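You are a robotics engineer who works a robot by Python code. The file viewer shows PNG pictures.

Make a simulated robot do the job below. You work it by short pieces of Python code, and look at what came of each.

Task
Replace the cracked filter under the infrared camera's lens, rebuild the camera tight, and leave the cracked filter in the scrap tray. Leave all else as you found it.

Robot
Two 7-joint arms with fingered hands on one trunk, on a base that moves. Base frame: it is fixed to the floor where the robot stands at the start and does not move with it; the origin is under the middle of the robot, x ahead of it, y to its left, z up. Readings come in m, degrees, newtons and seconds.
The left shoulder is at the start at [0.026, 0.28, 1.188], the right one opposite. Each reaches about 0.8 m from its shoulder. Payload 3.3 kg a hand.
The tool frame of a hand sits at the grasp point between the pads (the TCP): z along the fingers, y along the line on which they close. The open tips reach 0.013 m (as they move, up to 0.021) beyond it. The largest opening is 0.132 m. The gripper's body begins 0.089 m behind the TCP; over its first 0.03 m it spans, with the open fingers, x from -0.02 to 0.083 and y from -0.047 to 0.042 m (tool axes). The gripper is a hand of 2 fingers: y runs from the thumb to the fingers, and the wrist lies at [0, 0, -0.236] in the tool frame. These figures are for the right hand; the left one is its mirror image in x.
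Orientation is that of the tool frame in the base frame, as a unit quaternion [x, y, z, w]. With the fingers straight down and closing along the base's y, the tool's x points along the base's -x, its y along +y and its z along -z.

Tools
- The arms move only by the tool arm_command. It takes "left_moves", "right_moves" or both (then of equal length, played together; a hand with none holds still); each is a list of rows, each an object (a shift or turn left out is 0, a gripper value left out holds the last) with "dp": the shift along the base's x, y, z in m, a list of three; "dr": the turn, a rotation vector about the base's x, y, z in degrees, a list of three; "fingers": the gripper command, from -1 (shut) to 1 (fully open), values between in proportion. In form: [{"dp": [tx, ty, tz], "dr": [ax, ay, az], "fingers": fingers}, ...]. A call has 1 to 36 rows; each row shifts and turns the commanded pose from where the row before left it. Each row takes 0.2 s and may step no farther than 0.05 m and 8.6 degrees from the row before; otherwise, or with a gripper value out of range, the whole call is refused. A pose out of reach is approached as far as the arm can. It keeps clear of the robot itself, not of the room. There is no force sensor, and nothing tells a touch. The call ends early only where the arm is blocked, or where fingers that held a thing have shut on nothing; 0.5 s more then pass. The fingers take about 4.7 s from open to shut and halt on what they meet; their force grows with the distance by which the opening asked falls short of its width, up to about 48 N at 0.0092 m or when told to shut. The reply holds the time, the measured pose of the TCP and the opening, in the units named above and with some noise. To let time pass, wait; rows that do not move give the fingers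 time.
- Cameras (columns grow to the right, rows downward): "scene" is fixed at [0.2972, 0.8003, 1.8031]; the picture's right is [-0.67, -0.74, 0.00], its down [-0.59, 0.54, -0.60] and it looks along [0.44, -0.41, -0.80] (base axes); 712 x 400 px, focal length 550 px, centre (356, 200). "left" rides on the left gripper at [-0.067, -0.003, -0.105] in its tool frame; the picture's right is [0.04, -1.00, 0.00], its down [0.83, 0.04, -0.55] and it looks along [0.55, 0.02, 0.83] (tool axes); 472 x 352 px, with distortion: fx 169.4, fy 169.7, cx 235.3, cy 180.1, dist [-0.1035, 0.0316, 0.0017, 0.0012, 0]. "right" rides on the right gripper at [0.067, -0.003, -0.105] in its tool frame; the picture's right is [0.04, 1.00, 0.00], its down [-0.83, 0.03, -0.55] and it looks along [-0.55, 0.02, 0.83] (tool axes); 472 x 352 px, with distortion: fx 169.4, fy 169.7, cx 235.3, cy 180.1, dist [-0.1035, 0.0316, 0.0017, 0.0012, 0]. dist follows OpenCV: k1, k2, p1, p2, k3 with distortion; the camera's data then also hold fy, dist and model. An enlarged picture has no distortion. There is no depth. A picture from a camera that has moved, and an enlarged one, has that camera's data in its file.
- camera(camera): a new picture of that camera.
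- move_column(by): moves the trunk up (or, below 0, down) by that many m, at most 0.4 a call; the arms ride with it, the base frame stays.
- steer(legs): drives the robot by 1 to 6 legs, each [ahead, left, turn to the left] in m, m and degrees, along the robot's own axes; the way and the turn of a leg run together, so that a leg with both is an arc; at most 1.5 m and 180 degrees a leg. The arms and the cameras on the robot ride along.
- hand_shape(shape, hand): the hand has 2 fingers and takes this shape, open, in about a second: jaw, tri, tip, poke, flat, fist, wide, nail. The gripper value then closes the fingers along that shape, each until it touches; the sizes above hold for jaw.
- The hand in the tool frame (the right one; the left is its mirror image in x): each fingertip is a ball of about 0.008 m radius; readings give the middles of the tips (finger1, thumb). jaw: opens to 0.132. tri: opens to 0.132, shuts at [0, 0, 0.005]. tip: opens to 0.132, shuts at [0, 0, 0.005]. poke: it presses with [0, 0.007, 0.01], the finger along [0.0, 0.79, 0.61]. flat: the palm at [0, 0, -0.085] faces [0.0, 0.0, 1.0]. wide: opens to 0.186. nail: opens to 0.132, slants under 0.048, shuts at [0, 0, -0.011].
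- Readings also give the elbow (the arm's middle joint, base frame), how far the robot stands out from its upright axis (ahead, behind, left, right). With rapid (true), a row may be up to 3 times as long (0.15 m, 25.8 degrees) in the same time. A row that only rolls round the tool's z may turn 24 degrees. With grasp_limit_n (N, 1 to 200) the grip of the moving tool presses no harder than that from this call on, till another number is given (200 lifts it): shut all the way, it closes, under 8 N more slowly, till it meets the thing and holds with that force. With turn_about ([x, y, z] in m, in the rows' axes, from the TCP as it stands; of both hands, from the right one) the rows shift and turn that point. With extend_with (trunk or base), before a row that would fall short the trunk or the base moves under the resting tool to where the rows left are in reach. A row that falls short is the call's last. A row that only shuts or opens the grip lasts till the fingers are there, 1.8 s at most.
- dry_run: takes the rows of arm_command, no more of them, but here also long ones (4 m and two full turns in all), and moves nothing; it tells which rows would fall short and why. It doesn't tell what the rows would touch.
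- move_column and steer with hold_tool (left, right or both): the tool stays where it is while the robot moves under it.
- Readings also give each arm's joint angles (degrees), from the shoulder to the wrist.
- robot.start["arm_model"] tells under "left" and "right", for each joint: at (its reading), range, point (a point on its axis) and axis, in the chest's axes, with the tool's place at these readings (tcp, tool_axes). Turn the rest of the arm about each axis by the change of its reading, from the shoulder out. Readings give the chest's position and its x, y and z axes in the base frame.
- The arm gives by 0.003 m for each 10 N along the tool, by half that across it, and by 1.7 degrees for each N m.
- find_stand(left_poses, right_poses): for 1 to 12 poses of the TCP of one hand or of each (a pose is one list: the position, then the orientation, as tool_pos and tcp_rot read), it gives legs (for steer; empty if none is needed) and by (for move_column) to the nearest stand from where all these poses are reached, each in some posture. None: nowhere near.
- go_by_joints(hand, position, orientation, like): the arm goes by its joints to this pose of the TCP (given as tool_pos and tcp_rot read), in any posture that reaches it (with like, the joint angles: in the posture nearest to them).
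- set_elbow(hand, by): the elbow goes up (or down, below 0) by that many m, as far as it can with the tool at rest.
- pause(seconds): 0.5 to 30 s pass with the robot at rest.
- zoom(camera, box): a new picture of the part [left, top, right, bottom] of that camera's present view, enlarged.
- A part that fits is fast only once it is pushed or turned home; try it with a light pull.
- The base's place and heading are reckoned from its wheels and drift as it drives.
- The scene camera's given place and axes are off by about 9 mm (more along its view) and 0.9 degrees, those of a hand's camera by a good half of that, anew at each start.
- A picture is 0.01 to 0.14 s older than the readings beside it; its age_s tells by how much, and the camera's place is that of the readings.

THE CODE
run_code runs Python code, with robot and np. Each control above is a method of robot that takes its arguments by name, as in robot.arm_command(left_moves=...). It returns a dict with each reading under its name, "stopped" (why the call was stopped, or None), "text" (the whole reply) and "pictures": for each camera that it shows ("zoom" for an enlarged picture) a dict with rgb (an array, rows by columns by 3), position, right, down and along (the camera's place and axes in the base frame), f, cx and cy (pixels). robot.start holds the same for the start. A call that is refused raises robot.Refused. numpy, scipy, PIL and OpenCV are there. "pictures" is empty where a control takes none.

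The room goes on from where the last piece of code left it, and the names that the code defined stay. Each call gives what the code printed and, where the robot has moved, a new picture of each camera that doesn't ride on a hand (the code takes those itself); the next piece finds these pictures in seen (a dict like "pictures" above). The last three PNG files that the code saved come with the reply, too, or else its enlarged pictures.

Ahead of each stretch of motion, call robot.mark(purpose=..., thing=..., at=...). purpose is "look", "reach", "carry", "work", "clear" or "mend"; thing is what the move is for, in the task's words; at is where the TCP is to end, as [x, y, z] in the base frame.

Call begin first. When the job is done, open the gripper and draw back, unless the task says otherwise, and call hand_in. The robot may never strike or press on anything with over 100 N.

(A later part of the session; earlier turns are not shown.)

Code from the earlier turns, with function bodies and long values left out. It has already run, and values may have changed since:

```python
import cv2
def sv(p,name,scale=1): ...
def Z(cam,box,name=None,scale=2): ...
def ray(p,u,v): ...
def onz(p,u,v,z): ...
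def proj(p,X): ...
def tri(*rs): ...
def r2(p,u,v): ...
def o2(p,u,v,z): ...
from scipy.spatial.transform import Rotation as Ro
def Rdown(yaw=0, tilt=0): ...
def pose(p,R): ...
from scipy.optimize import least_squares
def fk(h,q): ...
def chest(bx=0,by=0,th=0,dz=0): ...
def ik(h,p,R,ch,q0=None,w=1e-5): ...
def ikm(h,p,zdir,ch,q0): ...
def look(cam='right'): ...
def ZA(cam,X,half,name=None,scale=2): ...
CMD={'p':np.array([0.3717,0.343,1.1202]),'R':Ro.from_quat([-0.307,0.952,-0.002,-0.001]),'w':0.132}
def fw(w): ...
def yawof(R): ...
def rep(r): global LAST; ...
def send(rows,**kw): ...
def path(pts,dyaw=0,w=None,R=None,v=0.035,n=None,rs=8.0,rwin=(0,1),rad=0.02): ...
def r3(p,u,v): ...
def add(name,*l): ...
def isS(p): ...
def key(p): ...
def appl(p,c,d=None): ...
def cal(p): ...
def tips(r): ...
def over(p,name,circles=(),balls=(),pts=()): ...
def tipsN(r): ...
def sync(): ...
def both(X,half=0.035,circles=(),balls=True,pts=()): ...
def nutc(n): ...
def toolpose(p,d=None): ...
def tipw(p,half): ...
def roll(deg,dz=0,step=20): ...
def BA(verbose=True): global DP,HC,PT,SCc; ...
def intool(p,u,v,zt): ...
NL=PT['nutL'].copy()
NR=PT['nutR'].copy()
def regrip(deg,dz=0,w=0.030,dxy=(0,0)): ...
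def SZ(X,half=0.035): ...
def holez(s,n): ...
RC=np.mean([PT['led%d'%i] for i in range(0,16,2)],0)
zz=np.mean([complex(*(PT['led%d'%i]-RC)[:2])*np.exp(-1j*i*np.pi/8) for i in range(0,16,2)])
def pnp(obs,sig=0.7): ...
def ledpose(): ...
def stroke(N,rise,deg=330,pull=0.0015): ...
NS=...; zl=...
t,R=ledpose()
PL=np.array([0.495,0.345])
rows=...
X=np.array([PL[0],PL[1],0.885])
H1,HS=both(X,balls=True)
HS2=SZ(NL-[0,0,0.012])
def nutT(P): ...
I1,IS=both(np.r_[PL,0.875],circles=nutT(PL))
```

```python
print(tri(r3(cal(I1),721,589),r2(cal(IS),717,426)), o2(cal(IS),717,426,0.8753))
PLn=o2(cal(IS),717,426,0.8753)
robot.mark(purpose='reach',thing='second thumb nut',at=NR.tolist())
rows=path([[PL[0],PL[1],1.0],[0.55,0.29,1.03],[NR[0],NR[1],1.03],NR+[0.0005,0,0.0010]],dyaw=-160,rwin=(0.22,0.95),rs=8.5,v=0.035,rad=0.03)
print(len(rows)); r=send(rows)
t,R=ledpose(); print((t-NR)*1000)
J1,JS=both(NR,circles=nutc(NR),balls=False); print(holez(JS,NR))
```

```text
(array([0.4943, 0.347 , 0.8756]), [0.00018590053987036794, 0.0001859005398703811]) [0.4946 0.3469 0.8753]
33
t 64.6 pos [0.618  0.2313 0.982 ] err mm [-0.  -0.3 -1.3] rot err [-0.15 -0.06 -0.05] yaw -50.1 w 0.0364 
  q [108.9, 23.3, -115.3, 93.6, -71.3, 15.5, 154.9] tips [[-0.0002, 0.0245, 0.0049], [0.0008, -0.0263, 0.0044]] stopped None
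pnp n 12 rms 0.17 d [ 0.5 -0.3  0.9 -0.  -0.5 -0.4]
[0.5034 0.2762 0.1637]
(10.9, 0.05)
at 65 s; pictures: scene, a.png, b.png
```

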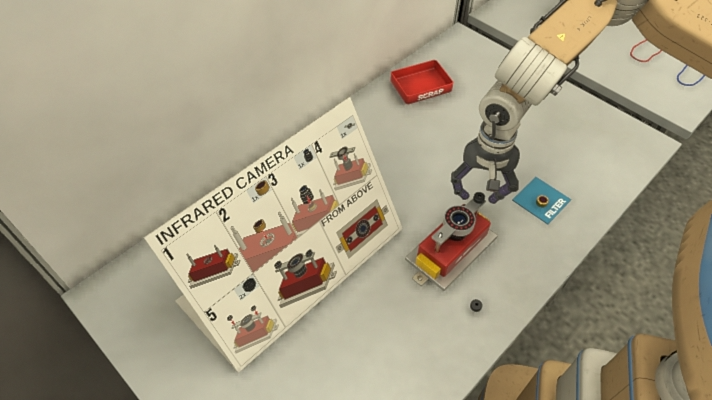

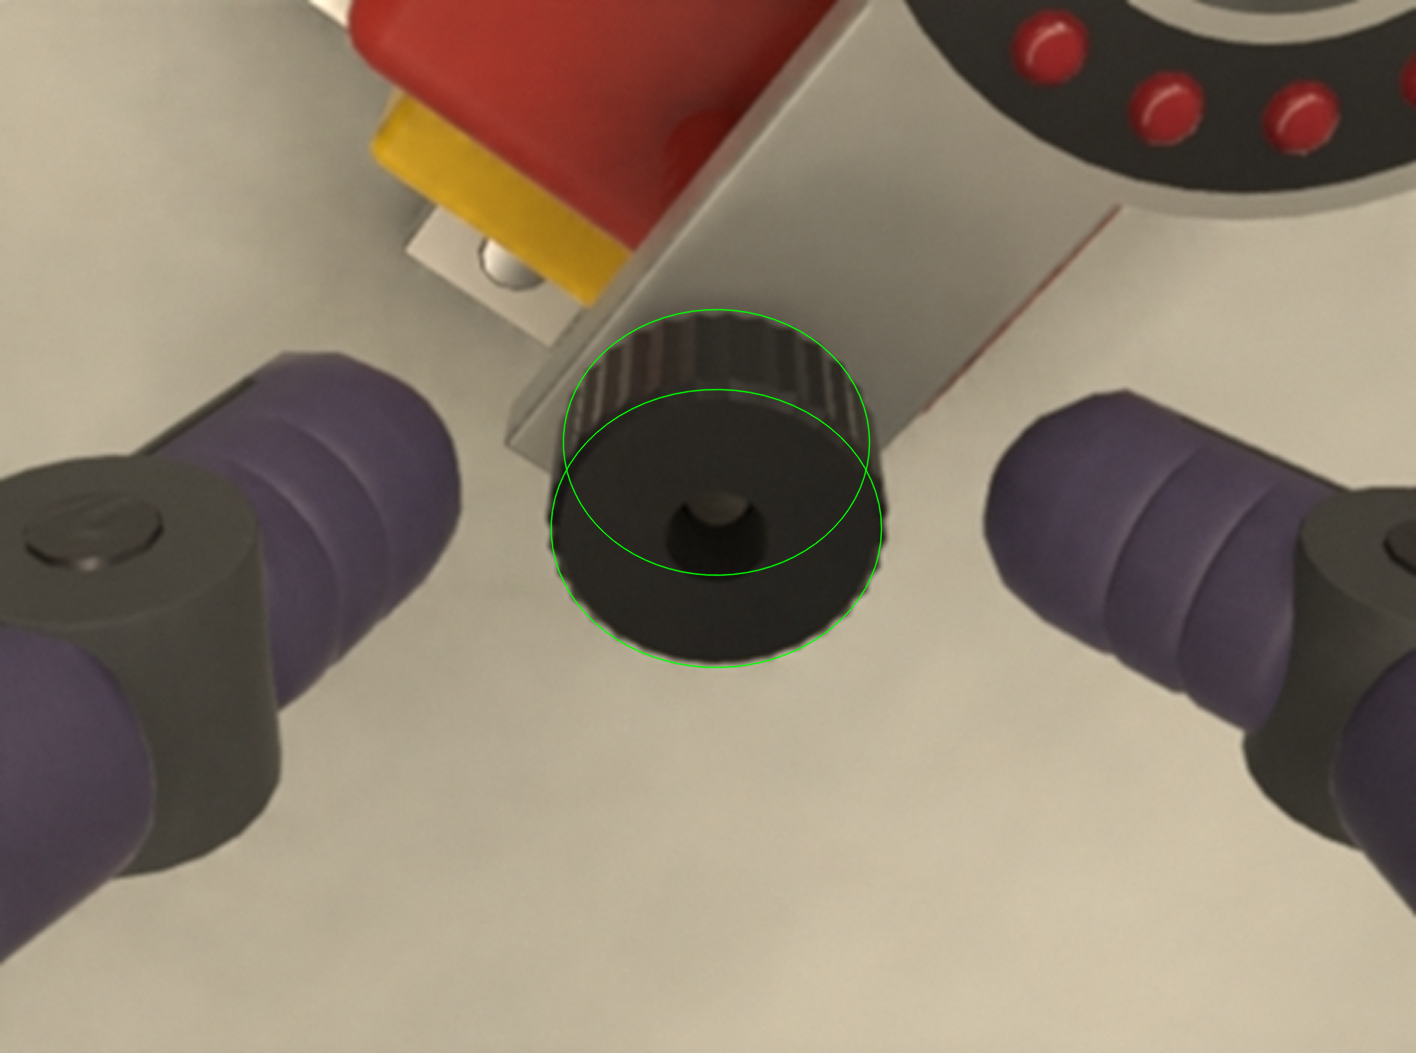

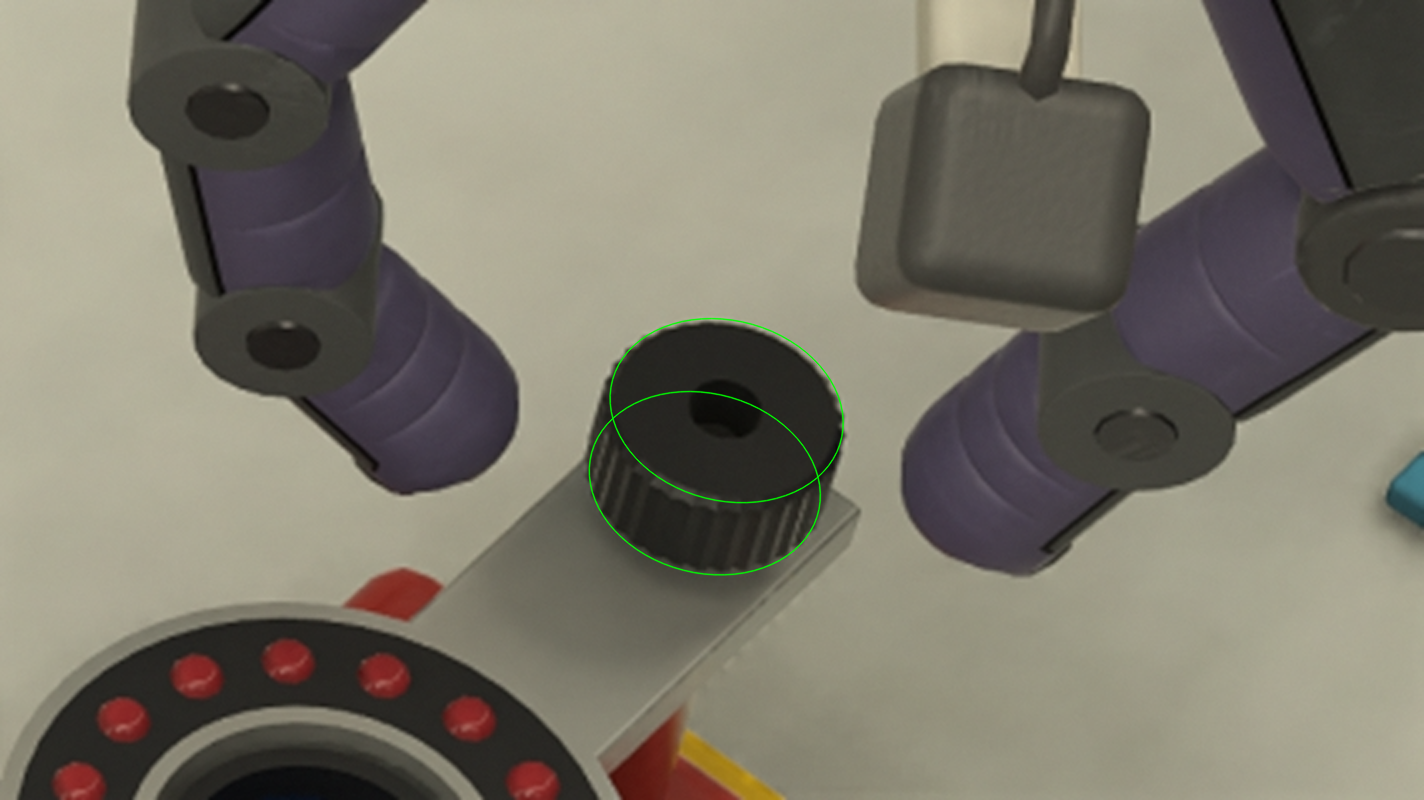

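```python
robot.mark(purpose='work',thing='second thumb nut',at=(NR+[0,0,0.006]).tolist())
r=send([{'dp':[-0.0004,-0.0002,0.0002],'fingers':fw(0.028)},{'fingers':-1}]+roll(325,0.0013,step=22),grasp_limit_n=30)
h,s=both(NR,circles=nutc(NR),balls=False); q,zl=holez(s,NR); print(q,zl); NS=1
if not r['stopped'] and abs(zl-0.9)<0.4:
    for k in range(4):
        z,r=stroke(NR,zl/1000,deg=328,pull=0.0015 if k>=2 else 0.0005); NS+=1
        dz=z-zl; zl=z
        if r['stopped'] or abs(dz-0.92)>0.3: break
print(NS,zl)
```

```text
t 69.1 pos [0.6176 0.2315 0.9836] err mm [-0.   0.1 -1.2] rot err [-0.07 -0.25  0.19] yaw -84.8 w 0.02 
  q [119.0, 18.1, -133.2, 97.4, -53.6, 22.3, -163.2] tips [[0.0004, 0.0148, 0.0046], [0.0006, -0.0163, 0.0032]] stopped None
14.3 0.9
pnp n 11 rms 0.1 d [-0.6 -0.6  0.  -0.4  0.4 -0.3]
t 77.6 pos [0.6155 0.2313 0.9849] err mm [-2.1 -0.2 -1.3] rot err [-0.25  0.07  0.11] yaw -84.9 w 0.0181 
  q [118.2, 18.8, -131.5, 97.1, -55.4, 21.9, -163.9] tips [[0.0004, 0.0148, 0.0046], [-0.0006, -0.0146, 0.004]] stopped None
== nut rise 15.4 1.8
pnp n 11 rms 0.14 d [-1.4 -0.3  0.8 -0.3  0.8  0.2]
t 86.1 pos [0.6169 0.2306 0.9864] err mm [-0.9 -1.1 -0.9] rot err [-0.32 -0.01  0.51] yaw -84.5 w 0.0189 
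  q [118.2, 18.8, -131.0, 96.8, -56.3, 22.3, -164.6] tips [[0.0004, 0.0148, 0.0046], [-0.0006, -0.0146, 0.004]] stopped None
== nut rise 16.1 2.75
pnp n 11 rms 0.14 d [-0.   0.1 -0.5  0.1 -0.  -0.4]
t 94.3 pos [0.6168 0.2308 0.9868] err mm [-1.1 -1.2 -1.6] rot err [-0.56 -0.11  0.35] yaw -84.6 w 0.0175 
  q [117.9, 18.9, -130.4, 96.8, -56.9, 22.0, -164.5] tips [[-0.0008, 0.0165, 0.0054], [-0.0006, -0.0146, 0.004]] stopped None
== nut rise 16.7 3.65
pnp n 11 rms 0.12 d [-0.   0.2 -0.4  0.2  0.  -0.2]
t 102.8 pos [0.6176 0.2323 0.9904] err mm [-0.5  0.1  0.4] rot err [-0.25  0.07  0.68] yaw -84.3 w 0.0183 
  q [118.9, 18.6, -131.4, 96.9, -55.8, 22.9, -164.4] tips [[-0.0008, 0.0156, 0.0037], [-0.0006, -0.0146, 0.004]] stopped None
== nut rise 9.4 6.75
5 6.75
at 103 s; pictures: scene, a.png, b.png
```

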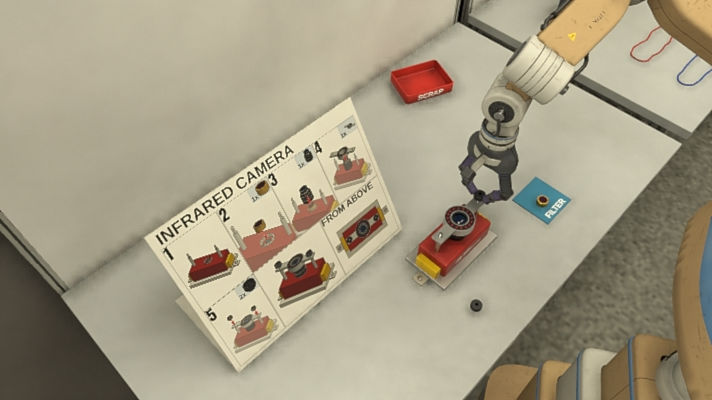

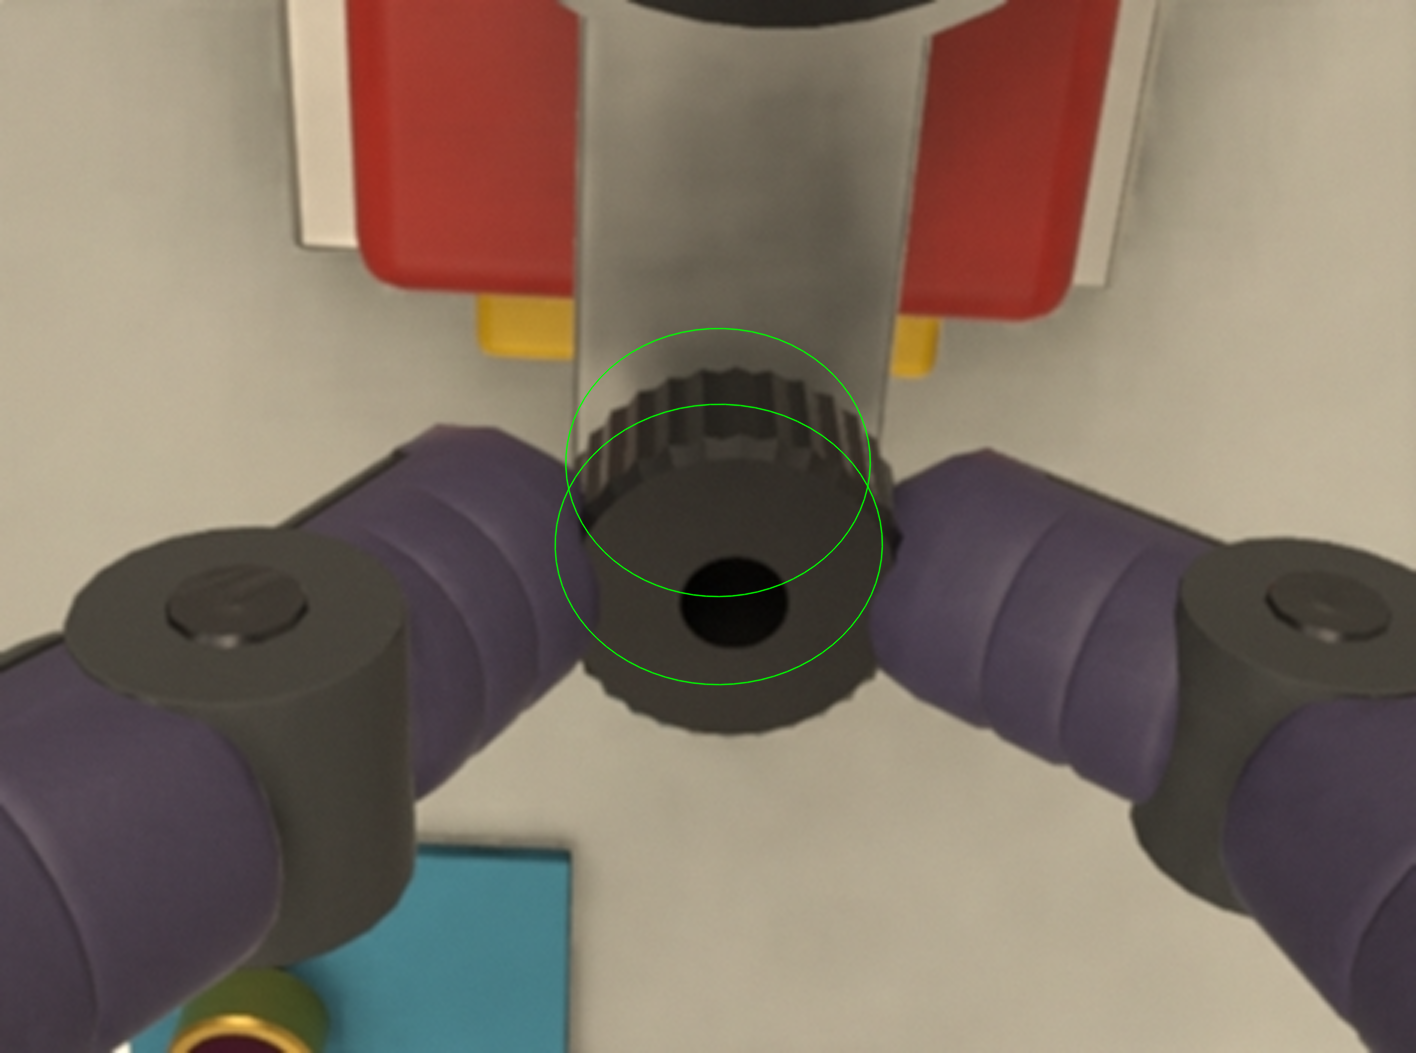

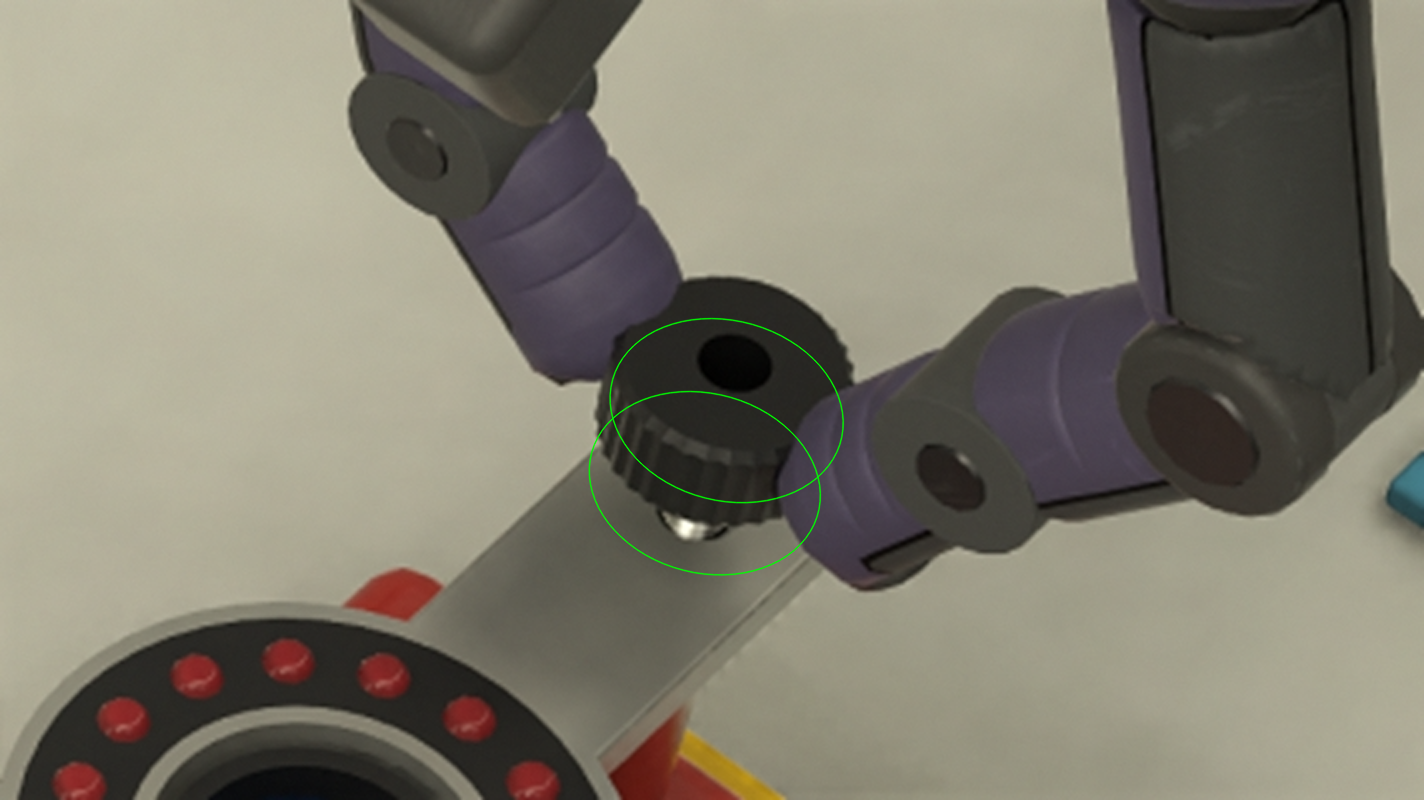

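```python
t,R=ledpose(); print(t,t-CMD['p'],'nut top in tool',R.inv().apply(NR+[0,0,0.0068]-t))
zt=t[2]-(NR[2]+0.0068)
CMD['p']=t.copy()
PR=np.array([0.497,0.262])
robot.mark(purpose='carry',thing='second thumb nut',at=[0.497,0.262,0.876])
zs=0.8753+zt
rows=path([t+[0,0,0.034],[PR[0]+0.01,PR[1],1.015],[PR[0],PR[1],0.95],[PR[0],PR[1],zs+0.006]],dyaw=-170,rwin=(0.08,0.87),rs=8.58,v=0.03,rad=0.03)
rows+=[{'dp':[0,0,-0.004]},{'dp':[0,0,-0.002]}]
print(len(rows))
r=send(rows)
K0,_=both(np.r_[PR,0.875],circles=nutT(PR)); print(toolpose(K0)[0])
```

```text
pnp n 11 rms 0.19 d [-0.5 -0.4  0.  -0.3  0.4  0.2]
[0.6169 0.2318 0.9903] [-0.0012 -0.0004  0.0003] nut top in tool [-0.0003  0.0006  0.0012]
34
t 109.7 pos [0.4979 0.2615 0.8775] err mm [ 0.9 -0.5  1. ] rot err [-0.25  0.05  0.11] yaw 105.1 w 0.0183 
  q [92.4, 10.6, -113.6, 101.5, -66.9, -3.0, 20.7] tips [[-0.0008, 0.0156, 0.0037], [-0.0006, -0.0146, 0.004]] stopped None
[0.4972 0.2606 0.8768]
at 110 s; pictures: scene, a.png, b.png
```

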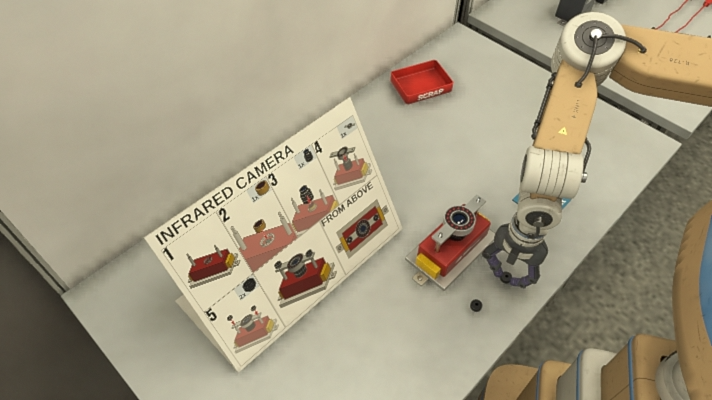

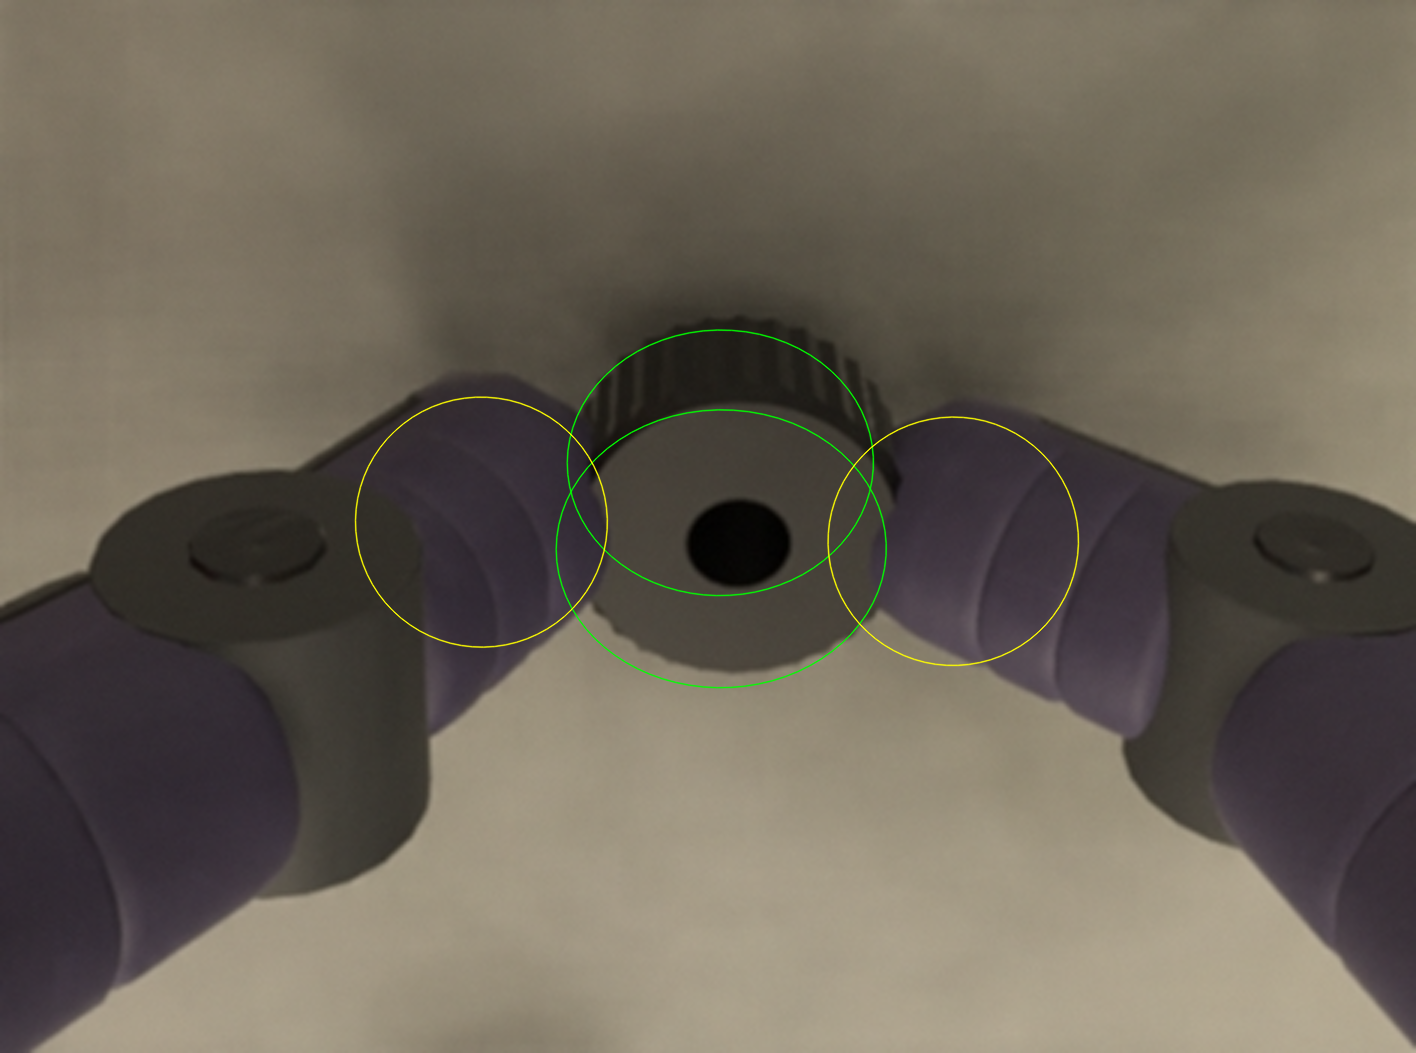

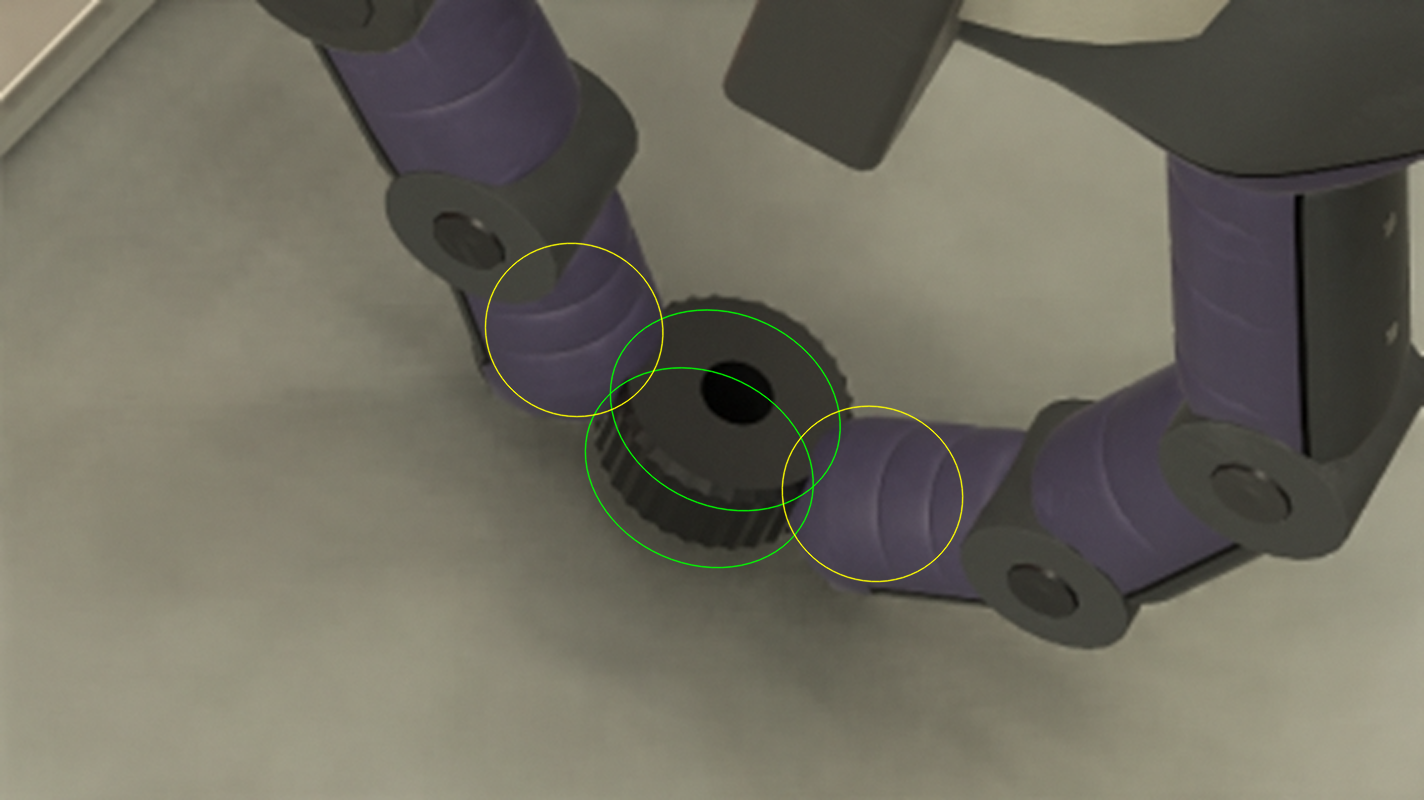

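```python
SB=SZ([0.6126,0.2874,0.955],0.065)
def ringc(c): c=np.array(c); return [(c,0.029),(c-[0,0,0.016],0.029)]
BT=np.r_[RC[:2],0.9667]
over(SB,'c.png',ringc(BT)+[(np.r_[N[:2],0.977],0.002) for N in (NL,NR)]+[(np.r_[N[:2],0.9667],0.0036) for N in (NL,NR)])
robot.mark(purpose='clear',thing='second thumb nut',at=[0.497,0.262,0.876])
r=send([{'dp':[0,0,-0.0007]},{'fingers':fw(0.034)}])
robot.mark(purpose='reach',thing='LED ring bridge',at=[RC[0],RC[1],0.9665])
rows=path([[PR[0],PR[1],1.0],[0.55,0.275,1.025],[RC[0],RC[1],1.025],[RC[0],RC[1],0.9665]],R=Rdown(95.1),v=0.03,rad=0.03)
for x in rows[3:]: x['fingers']=fw(0.074)
print(len(rows)); r=send(rows)
t,R=ledpose(); print((t-BT)*1000)
K1,KS=both(BT,0.06,circles=ringc(BT),balls=False)
```

```text
t 110.9 pos [0.4977 0.2621 0.8767] err mm [0.7 0.1 0.9] rot err [-0.16 -0.02  0.11] yaw 105.1 w 0.0361 
  q [92.3, 10.6, -113.7, 101.3, -66.7, -3.1, 20.5] tips [[-0.0007, 0.0251, 0.0051], [-0.0007, -0.0244, 0.0045]] stopped None
12
t 113.7 pos [0.6135 0.2869 0.9681] err mm [ 0.9 -0.5  1.6] rot err [0.07 0.25 0.09] yaw 95.2 w 0.0727 
  q [106.7, 12.0, -118.8, 80.4, -67.2, 19.6, 9.0] tips [[0.0004, 0.0447, 0.0047], [-0.0001, -0.0445, 0.0042]] stopped None
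pnp n 16 rms 0.17 d [ 0.4 -0.6 -0.5 -1.  -0.3  0.3]
[ 1.171  -1.7186  0.6286]
at 114 s; pictures: scene, c.png, a.png, b.png
```

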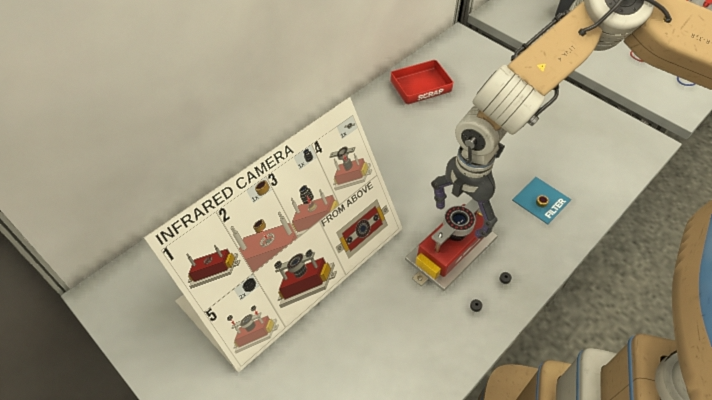

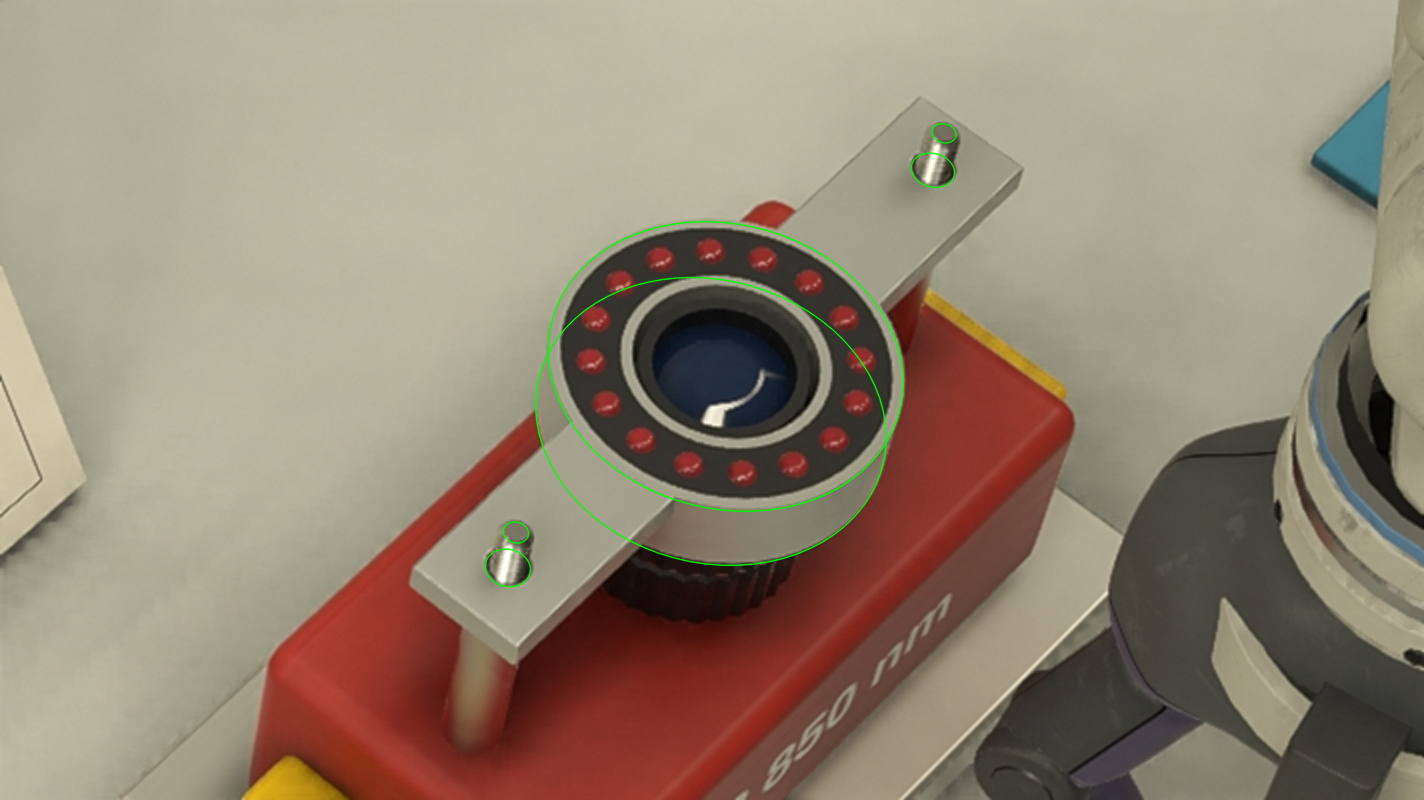

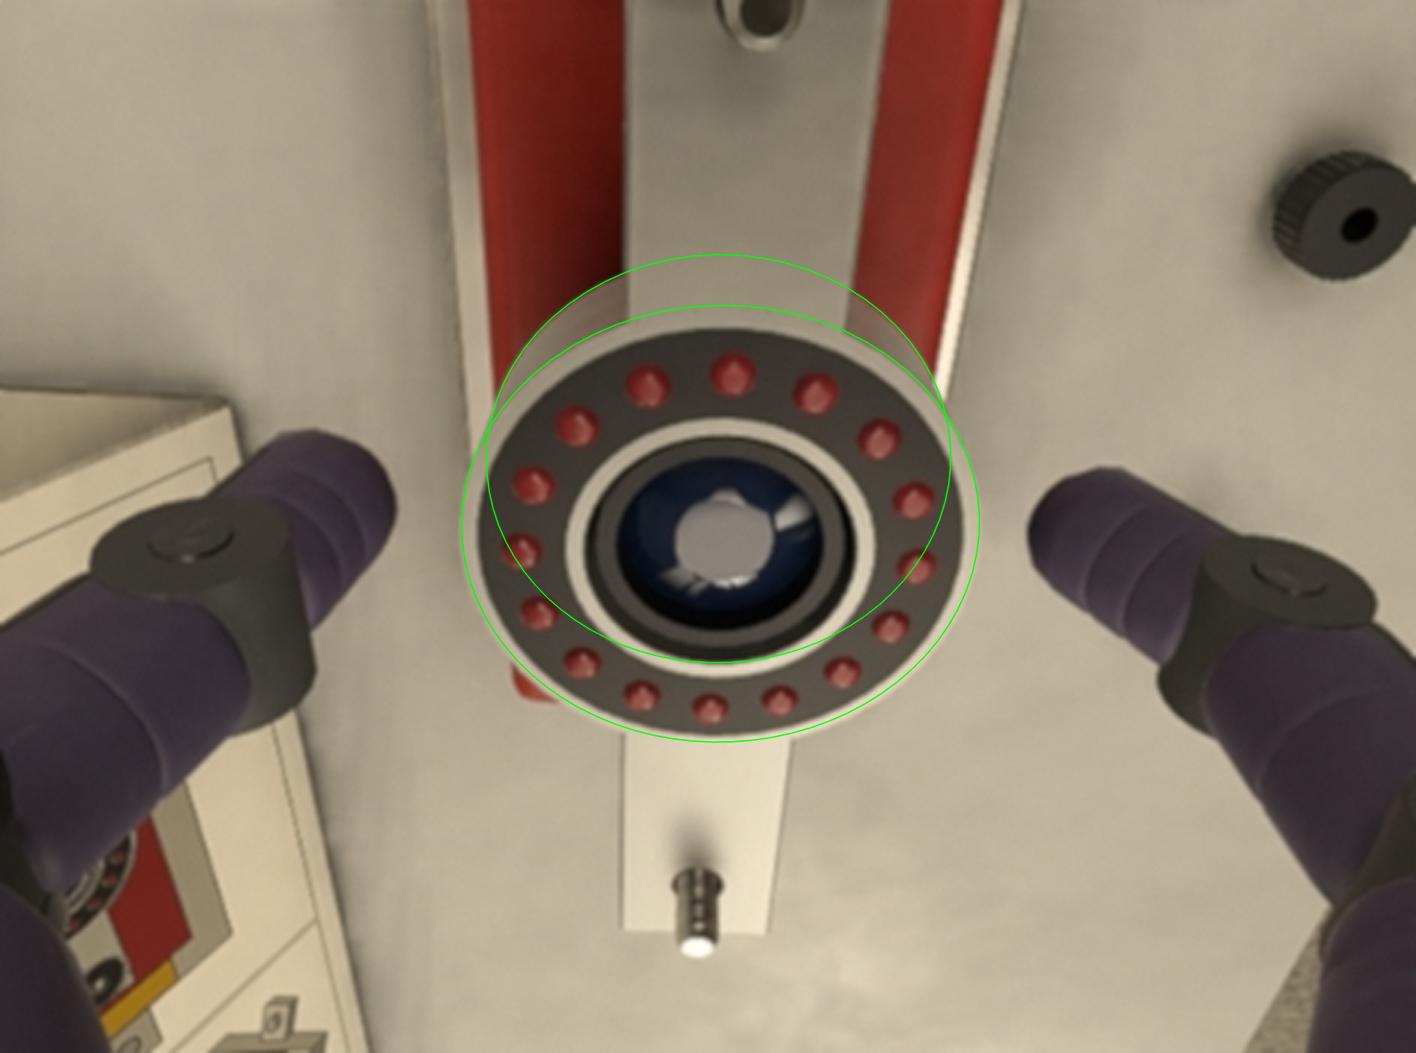

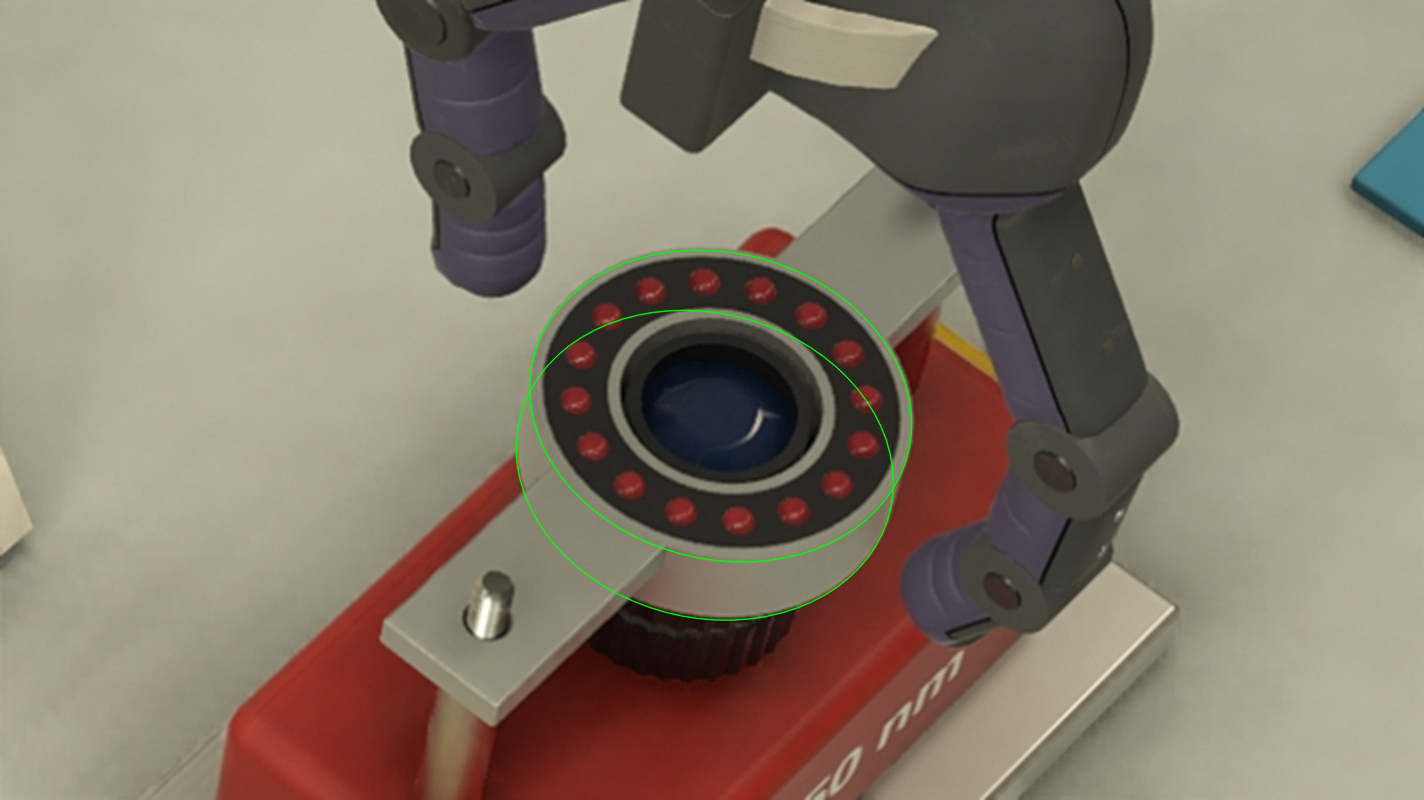

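```python
d=BT-t+[0,0,-0.0008]
r=send([{'dp':d.tolist(),'fingers':fw(0.066)},{'fingers':-1}],grasp_limit_n=25)
t,R=ledpose(); print((t-BT)*1000,yawof(R)); TBR=t.copy()
K2=ZA('right',BT+[0,-0.012,0],0.085); over(K2,'a.png',ringc(BT),pts=[PT[k] for k in ('brd','brdi','plR1','tabR1','plL1','plL2')])
sv(look()[1],'b.png',3)
```

```text
t 115.1 pos [0.6113 0.2877 0.9649] err mm [-0.2 -1.4 -0.2] rot err [-0.01  0.16  0.09] yaw 95.2 w 0.0513 
  q [106.4, 11.6, -118.7, 80.2, -67.1, 19.4, 9.2] tips [[0.0002, 0.0328, 0.0047], [0.0007, -0.034, 0.004]] stopped None
pnp n 16 rms 0.24 d [ 0.6  0.6  0.7  0.2 -1.   0.3]
[-0.0148  1.4979 -1.1635] 95.1503015541817
at 115 s; pictures: scene, a.png, b.png
```

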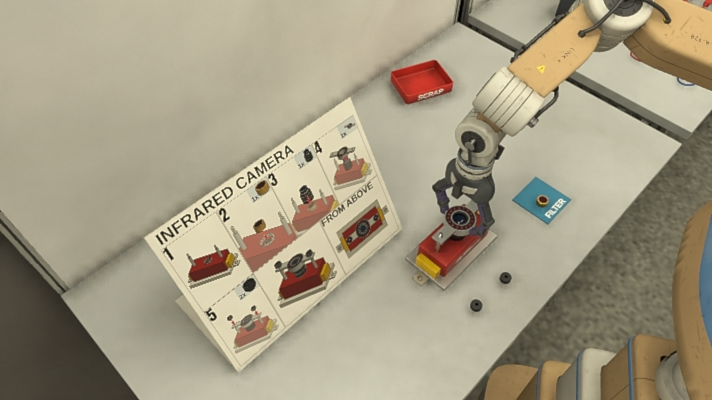

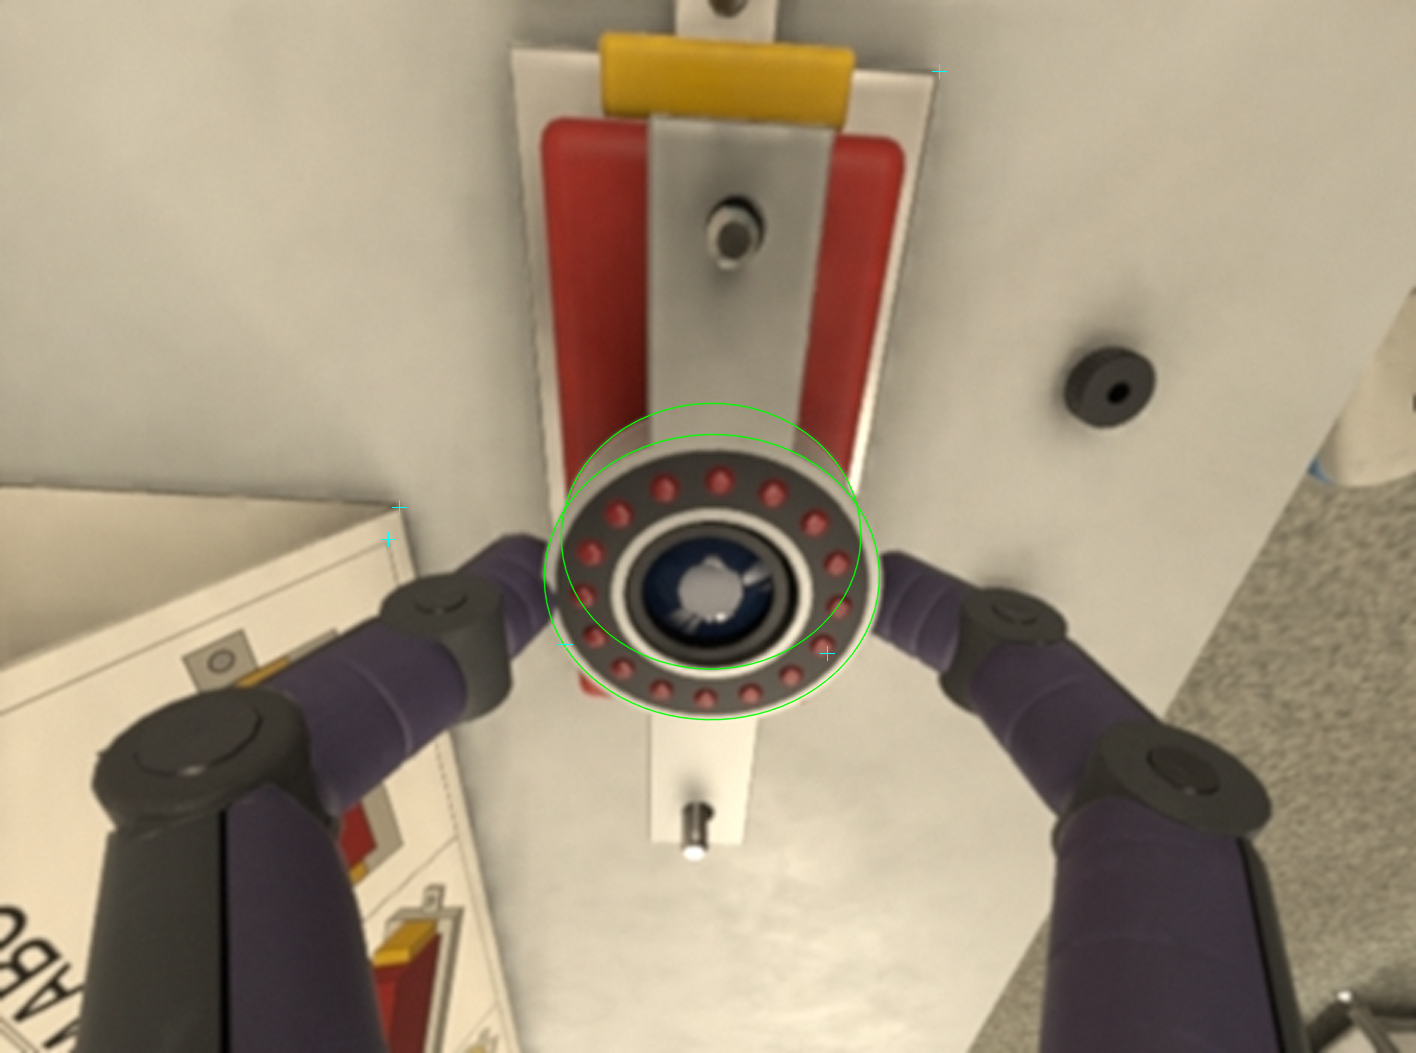

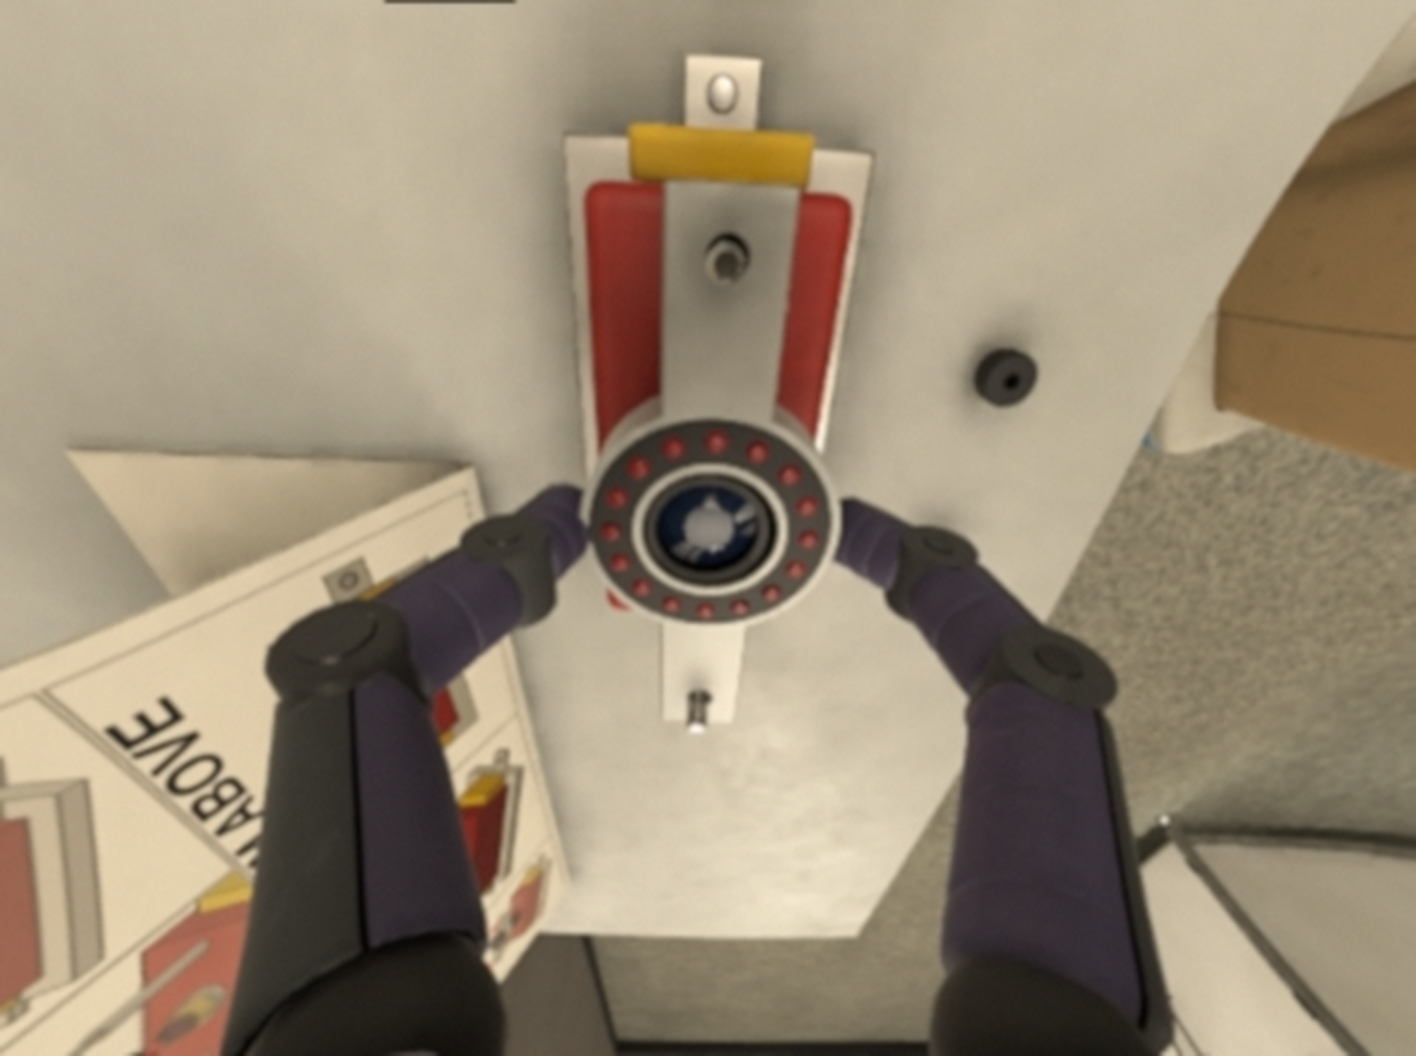

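```python
PB=np.array([0.745,0.175])
robot.mark(purpose='carry',thing='LED ring bridge',at=[PB[0],PB[1],0.875])
r=send([{'dp':[0,0,z]} for z in (0.003,0.005,0.006,0.007,0.008,0.008,0.006)])
def bridge_in_tool(name=None):
    """pose of the LED circle in the tool frame"""
    p=Z('right',[180,128,296,214]); im=p['rgb'].astype(float)
    m=((im[...,0]>1.35*im[...,1])&(im[...,0]>60)).astype(np.uint8); m=cv2.morphologyEx(m,cv2.MORPH_CLOSE,np.ones((3,3),np.uint8))
    cs,_=cv2.findContours(m,cv2.RETR_LIST,cv2.CHAIN_APPROX_NONE); U=[]
    for c in cs:
        M=cv2.moments(cv2.convexHull(c))
        if 120<M['m00']<900: U.append(np.array([M['m10'],M['m01']])/M['m00']+0.5)
    U=np.array(U); q=appl(p,HC); t,R=toolpose(p,np.zeros(6)); a=np.arange(16)*np.pi/8
    Lm=abs(zz)*np.stack([np.cos(a),np.sin(a),0*a],1)
    def pr(x): return proj(q,t+R.apply(x[:3]+Ro.from_rotvec(x[3:]).apply(Lm)))
    x=np.r_[0,0,-0.002,0,0,0]
    for th in (25,12,5):
        D=np.linalg.norm(pr(x)[:,None]-U[None],axis=2); j=D.argmin(1); ok=D.min(1)<th
        s=least_squares(lambda x:(pr(x)[ok]-U[j[ok]]).ravel(),x,x_scale=0.001,loss='soft_l1'); x=s.x
    print('bridge in tool n',ok.sum(),'rms %.2f'%np.sqrt(np.mean(s.fun**2)),'mm',(x[:3]*1000).round(2),'deg',np.degrees(x[3:]).round(2))
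    if name: sv(p,name,3)
    return x
x=bridge_in_tool('c.png')
h,s=both(BT+[0,0,0.02],0.08,balls=False)
```

```text
t 117.1 pos [0.6116 0.289  1.0082] err mm [ 0.1 -0.1  0.1] rot err [0.15 0.17 0.09] yaw 95.2 w 0.0513 
  q [111.5, 11.9, -116.7, 80.6, -71.1, 23.6, 8.5] tips [[0.0002, 0.0328, 0.0047], [0.0007, -0.034, 0.004]] stopped None
bridge in tool n 16 rms 0.08 mm [ 1.51  0.16 -2.08] deg [-0.16  0.04  0.02]
at 117 s; pictures: scene, c.png, a.png, b.png
```

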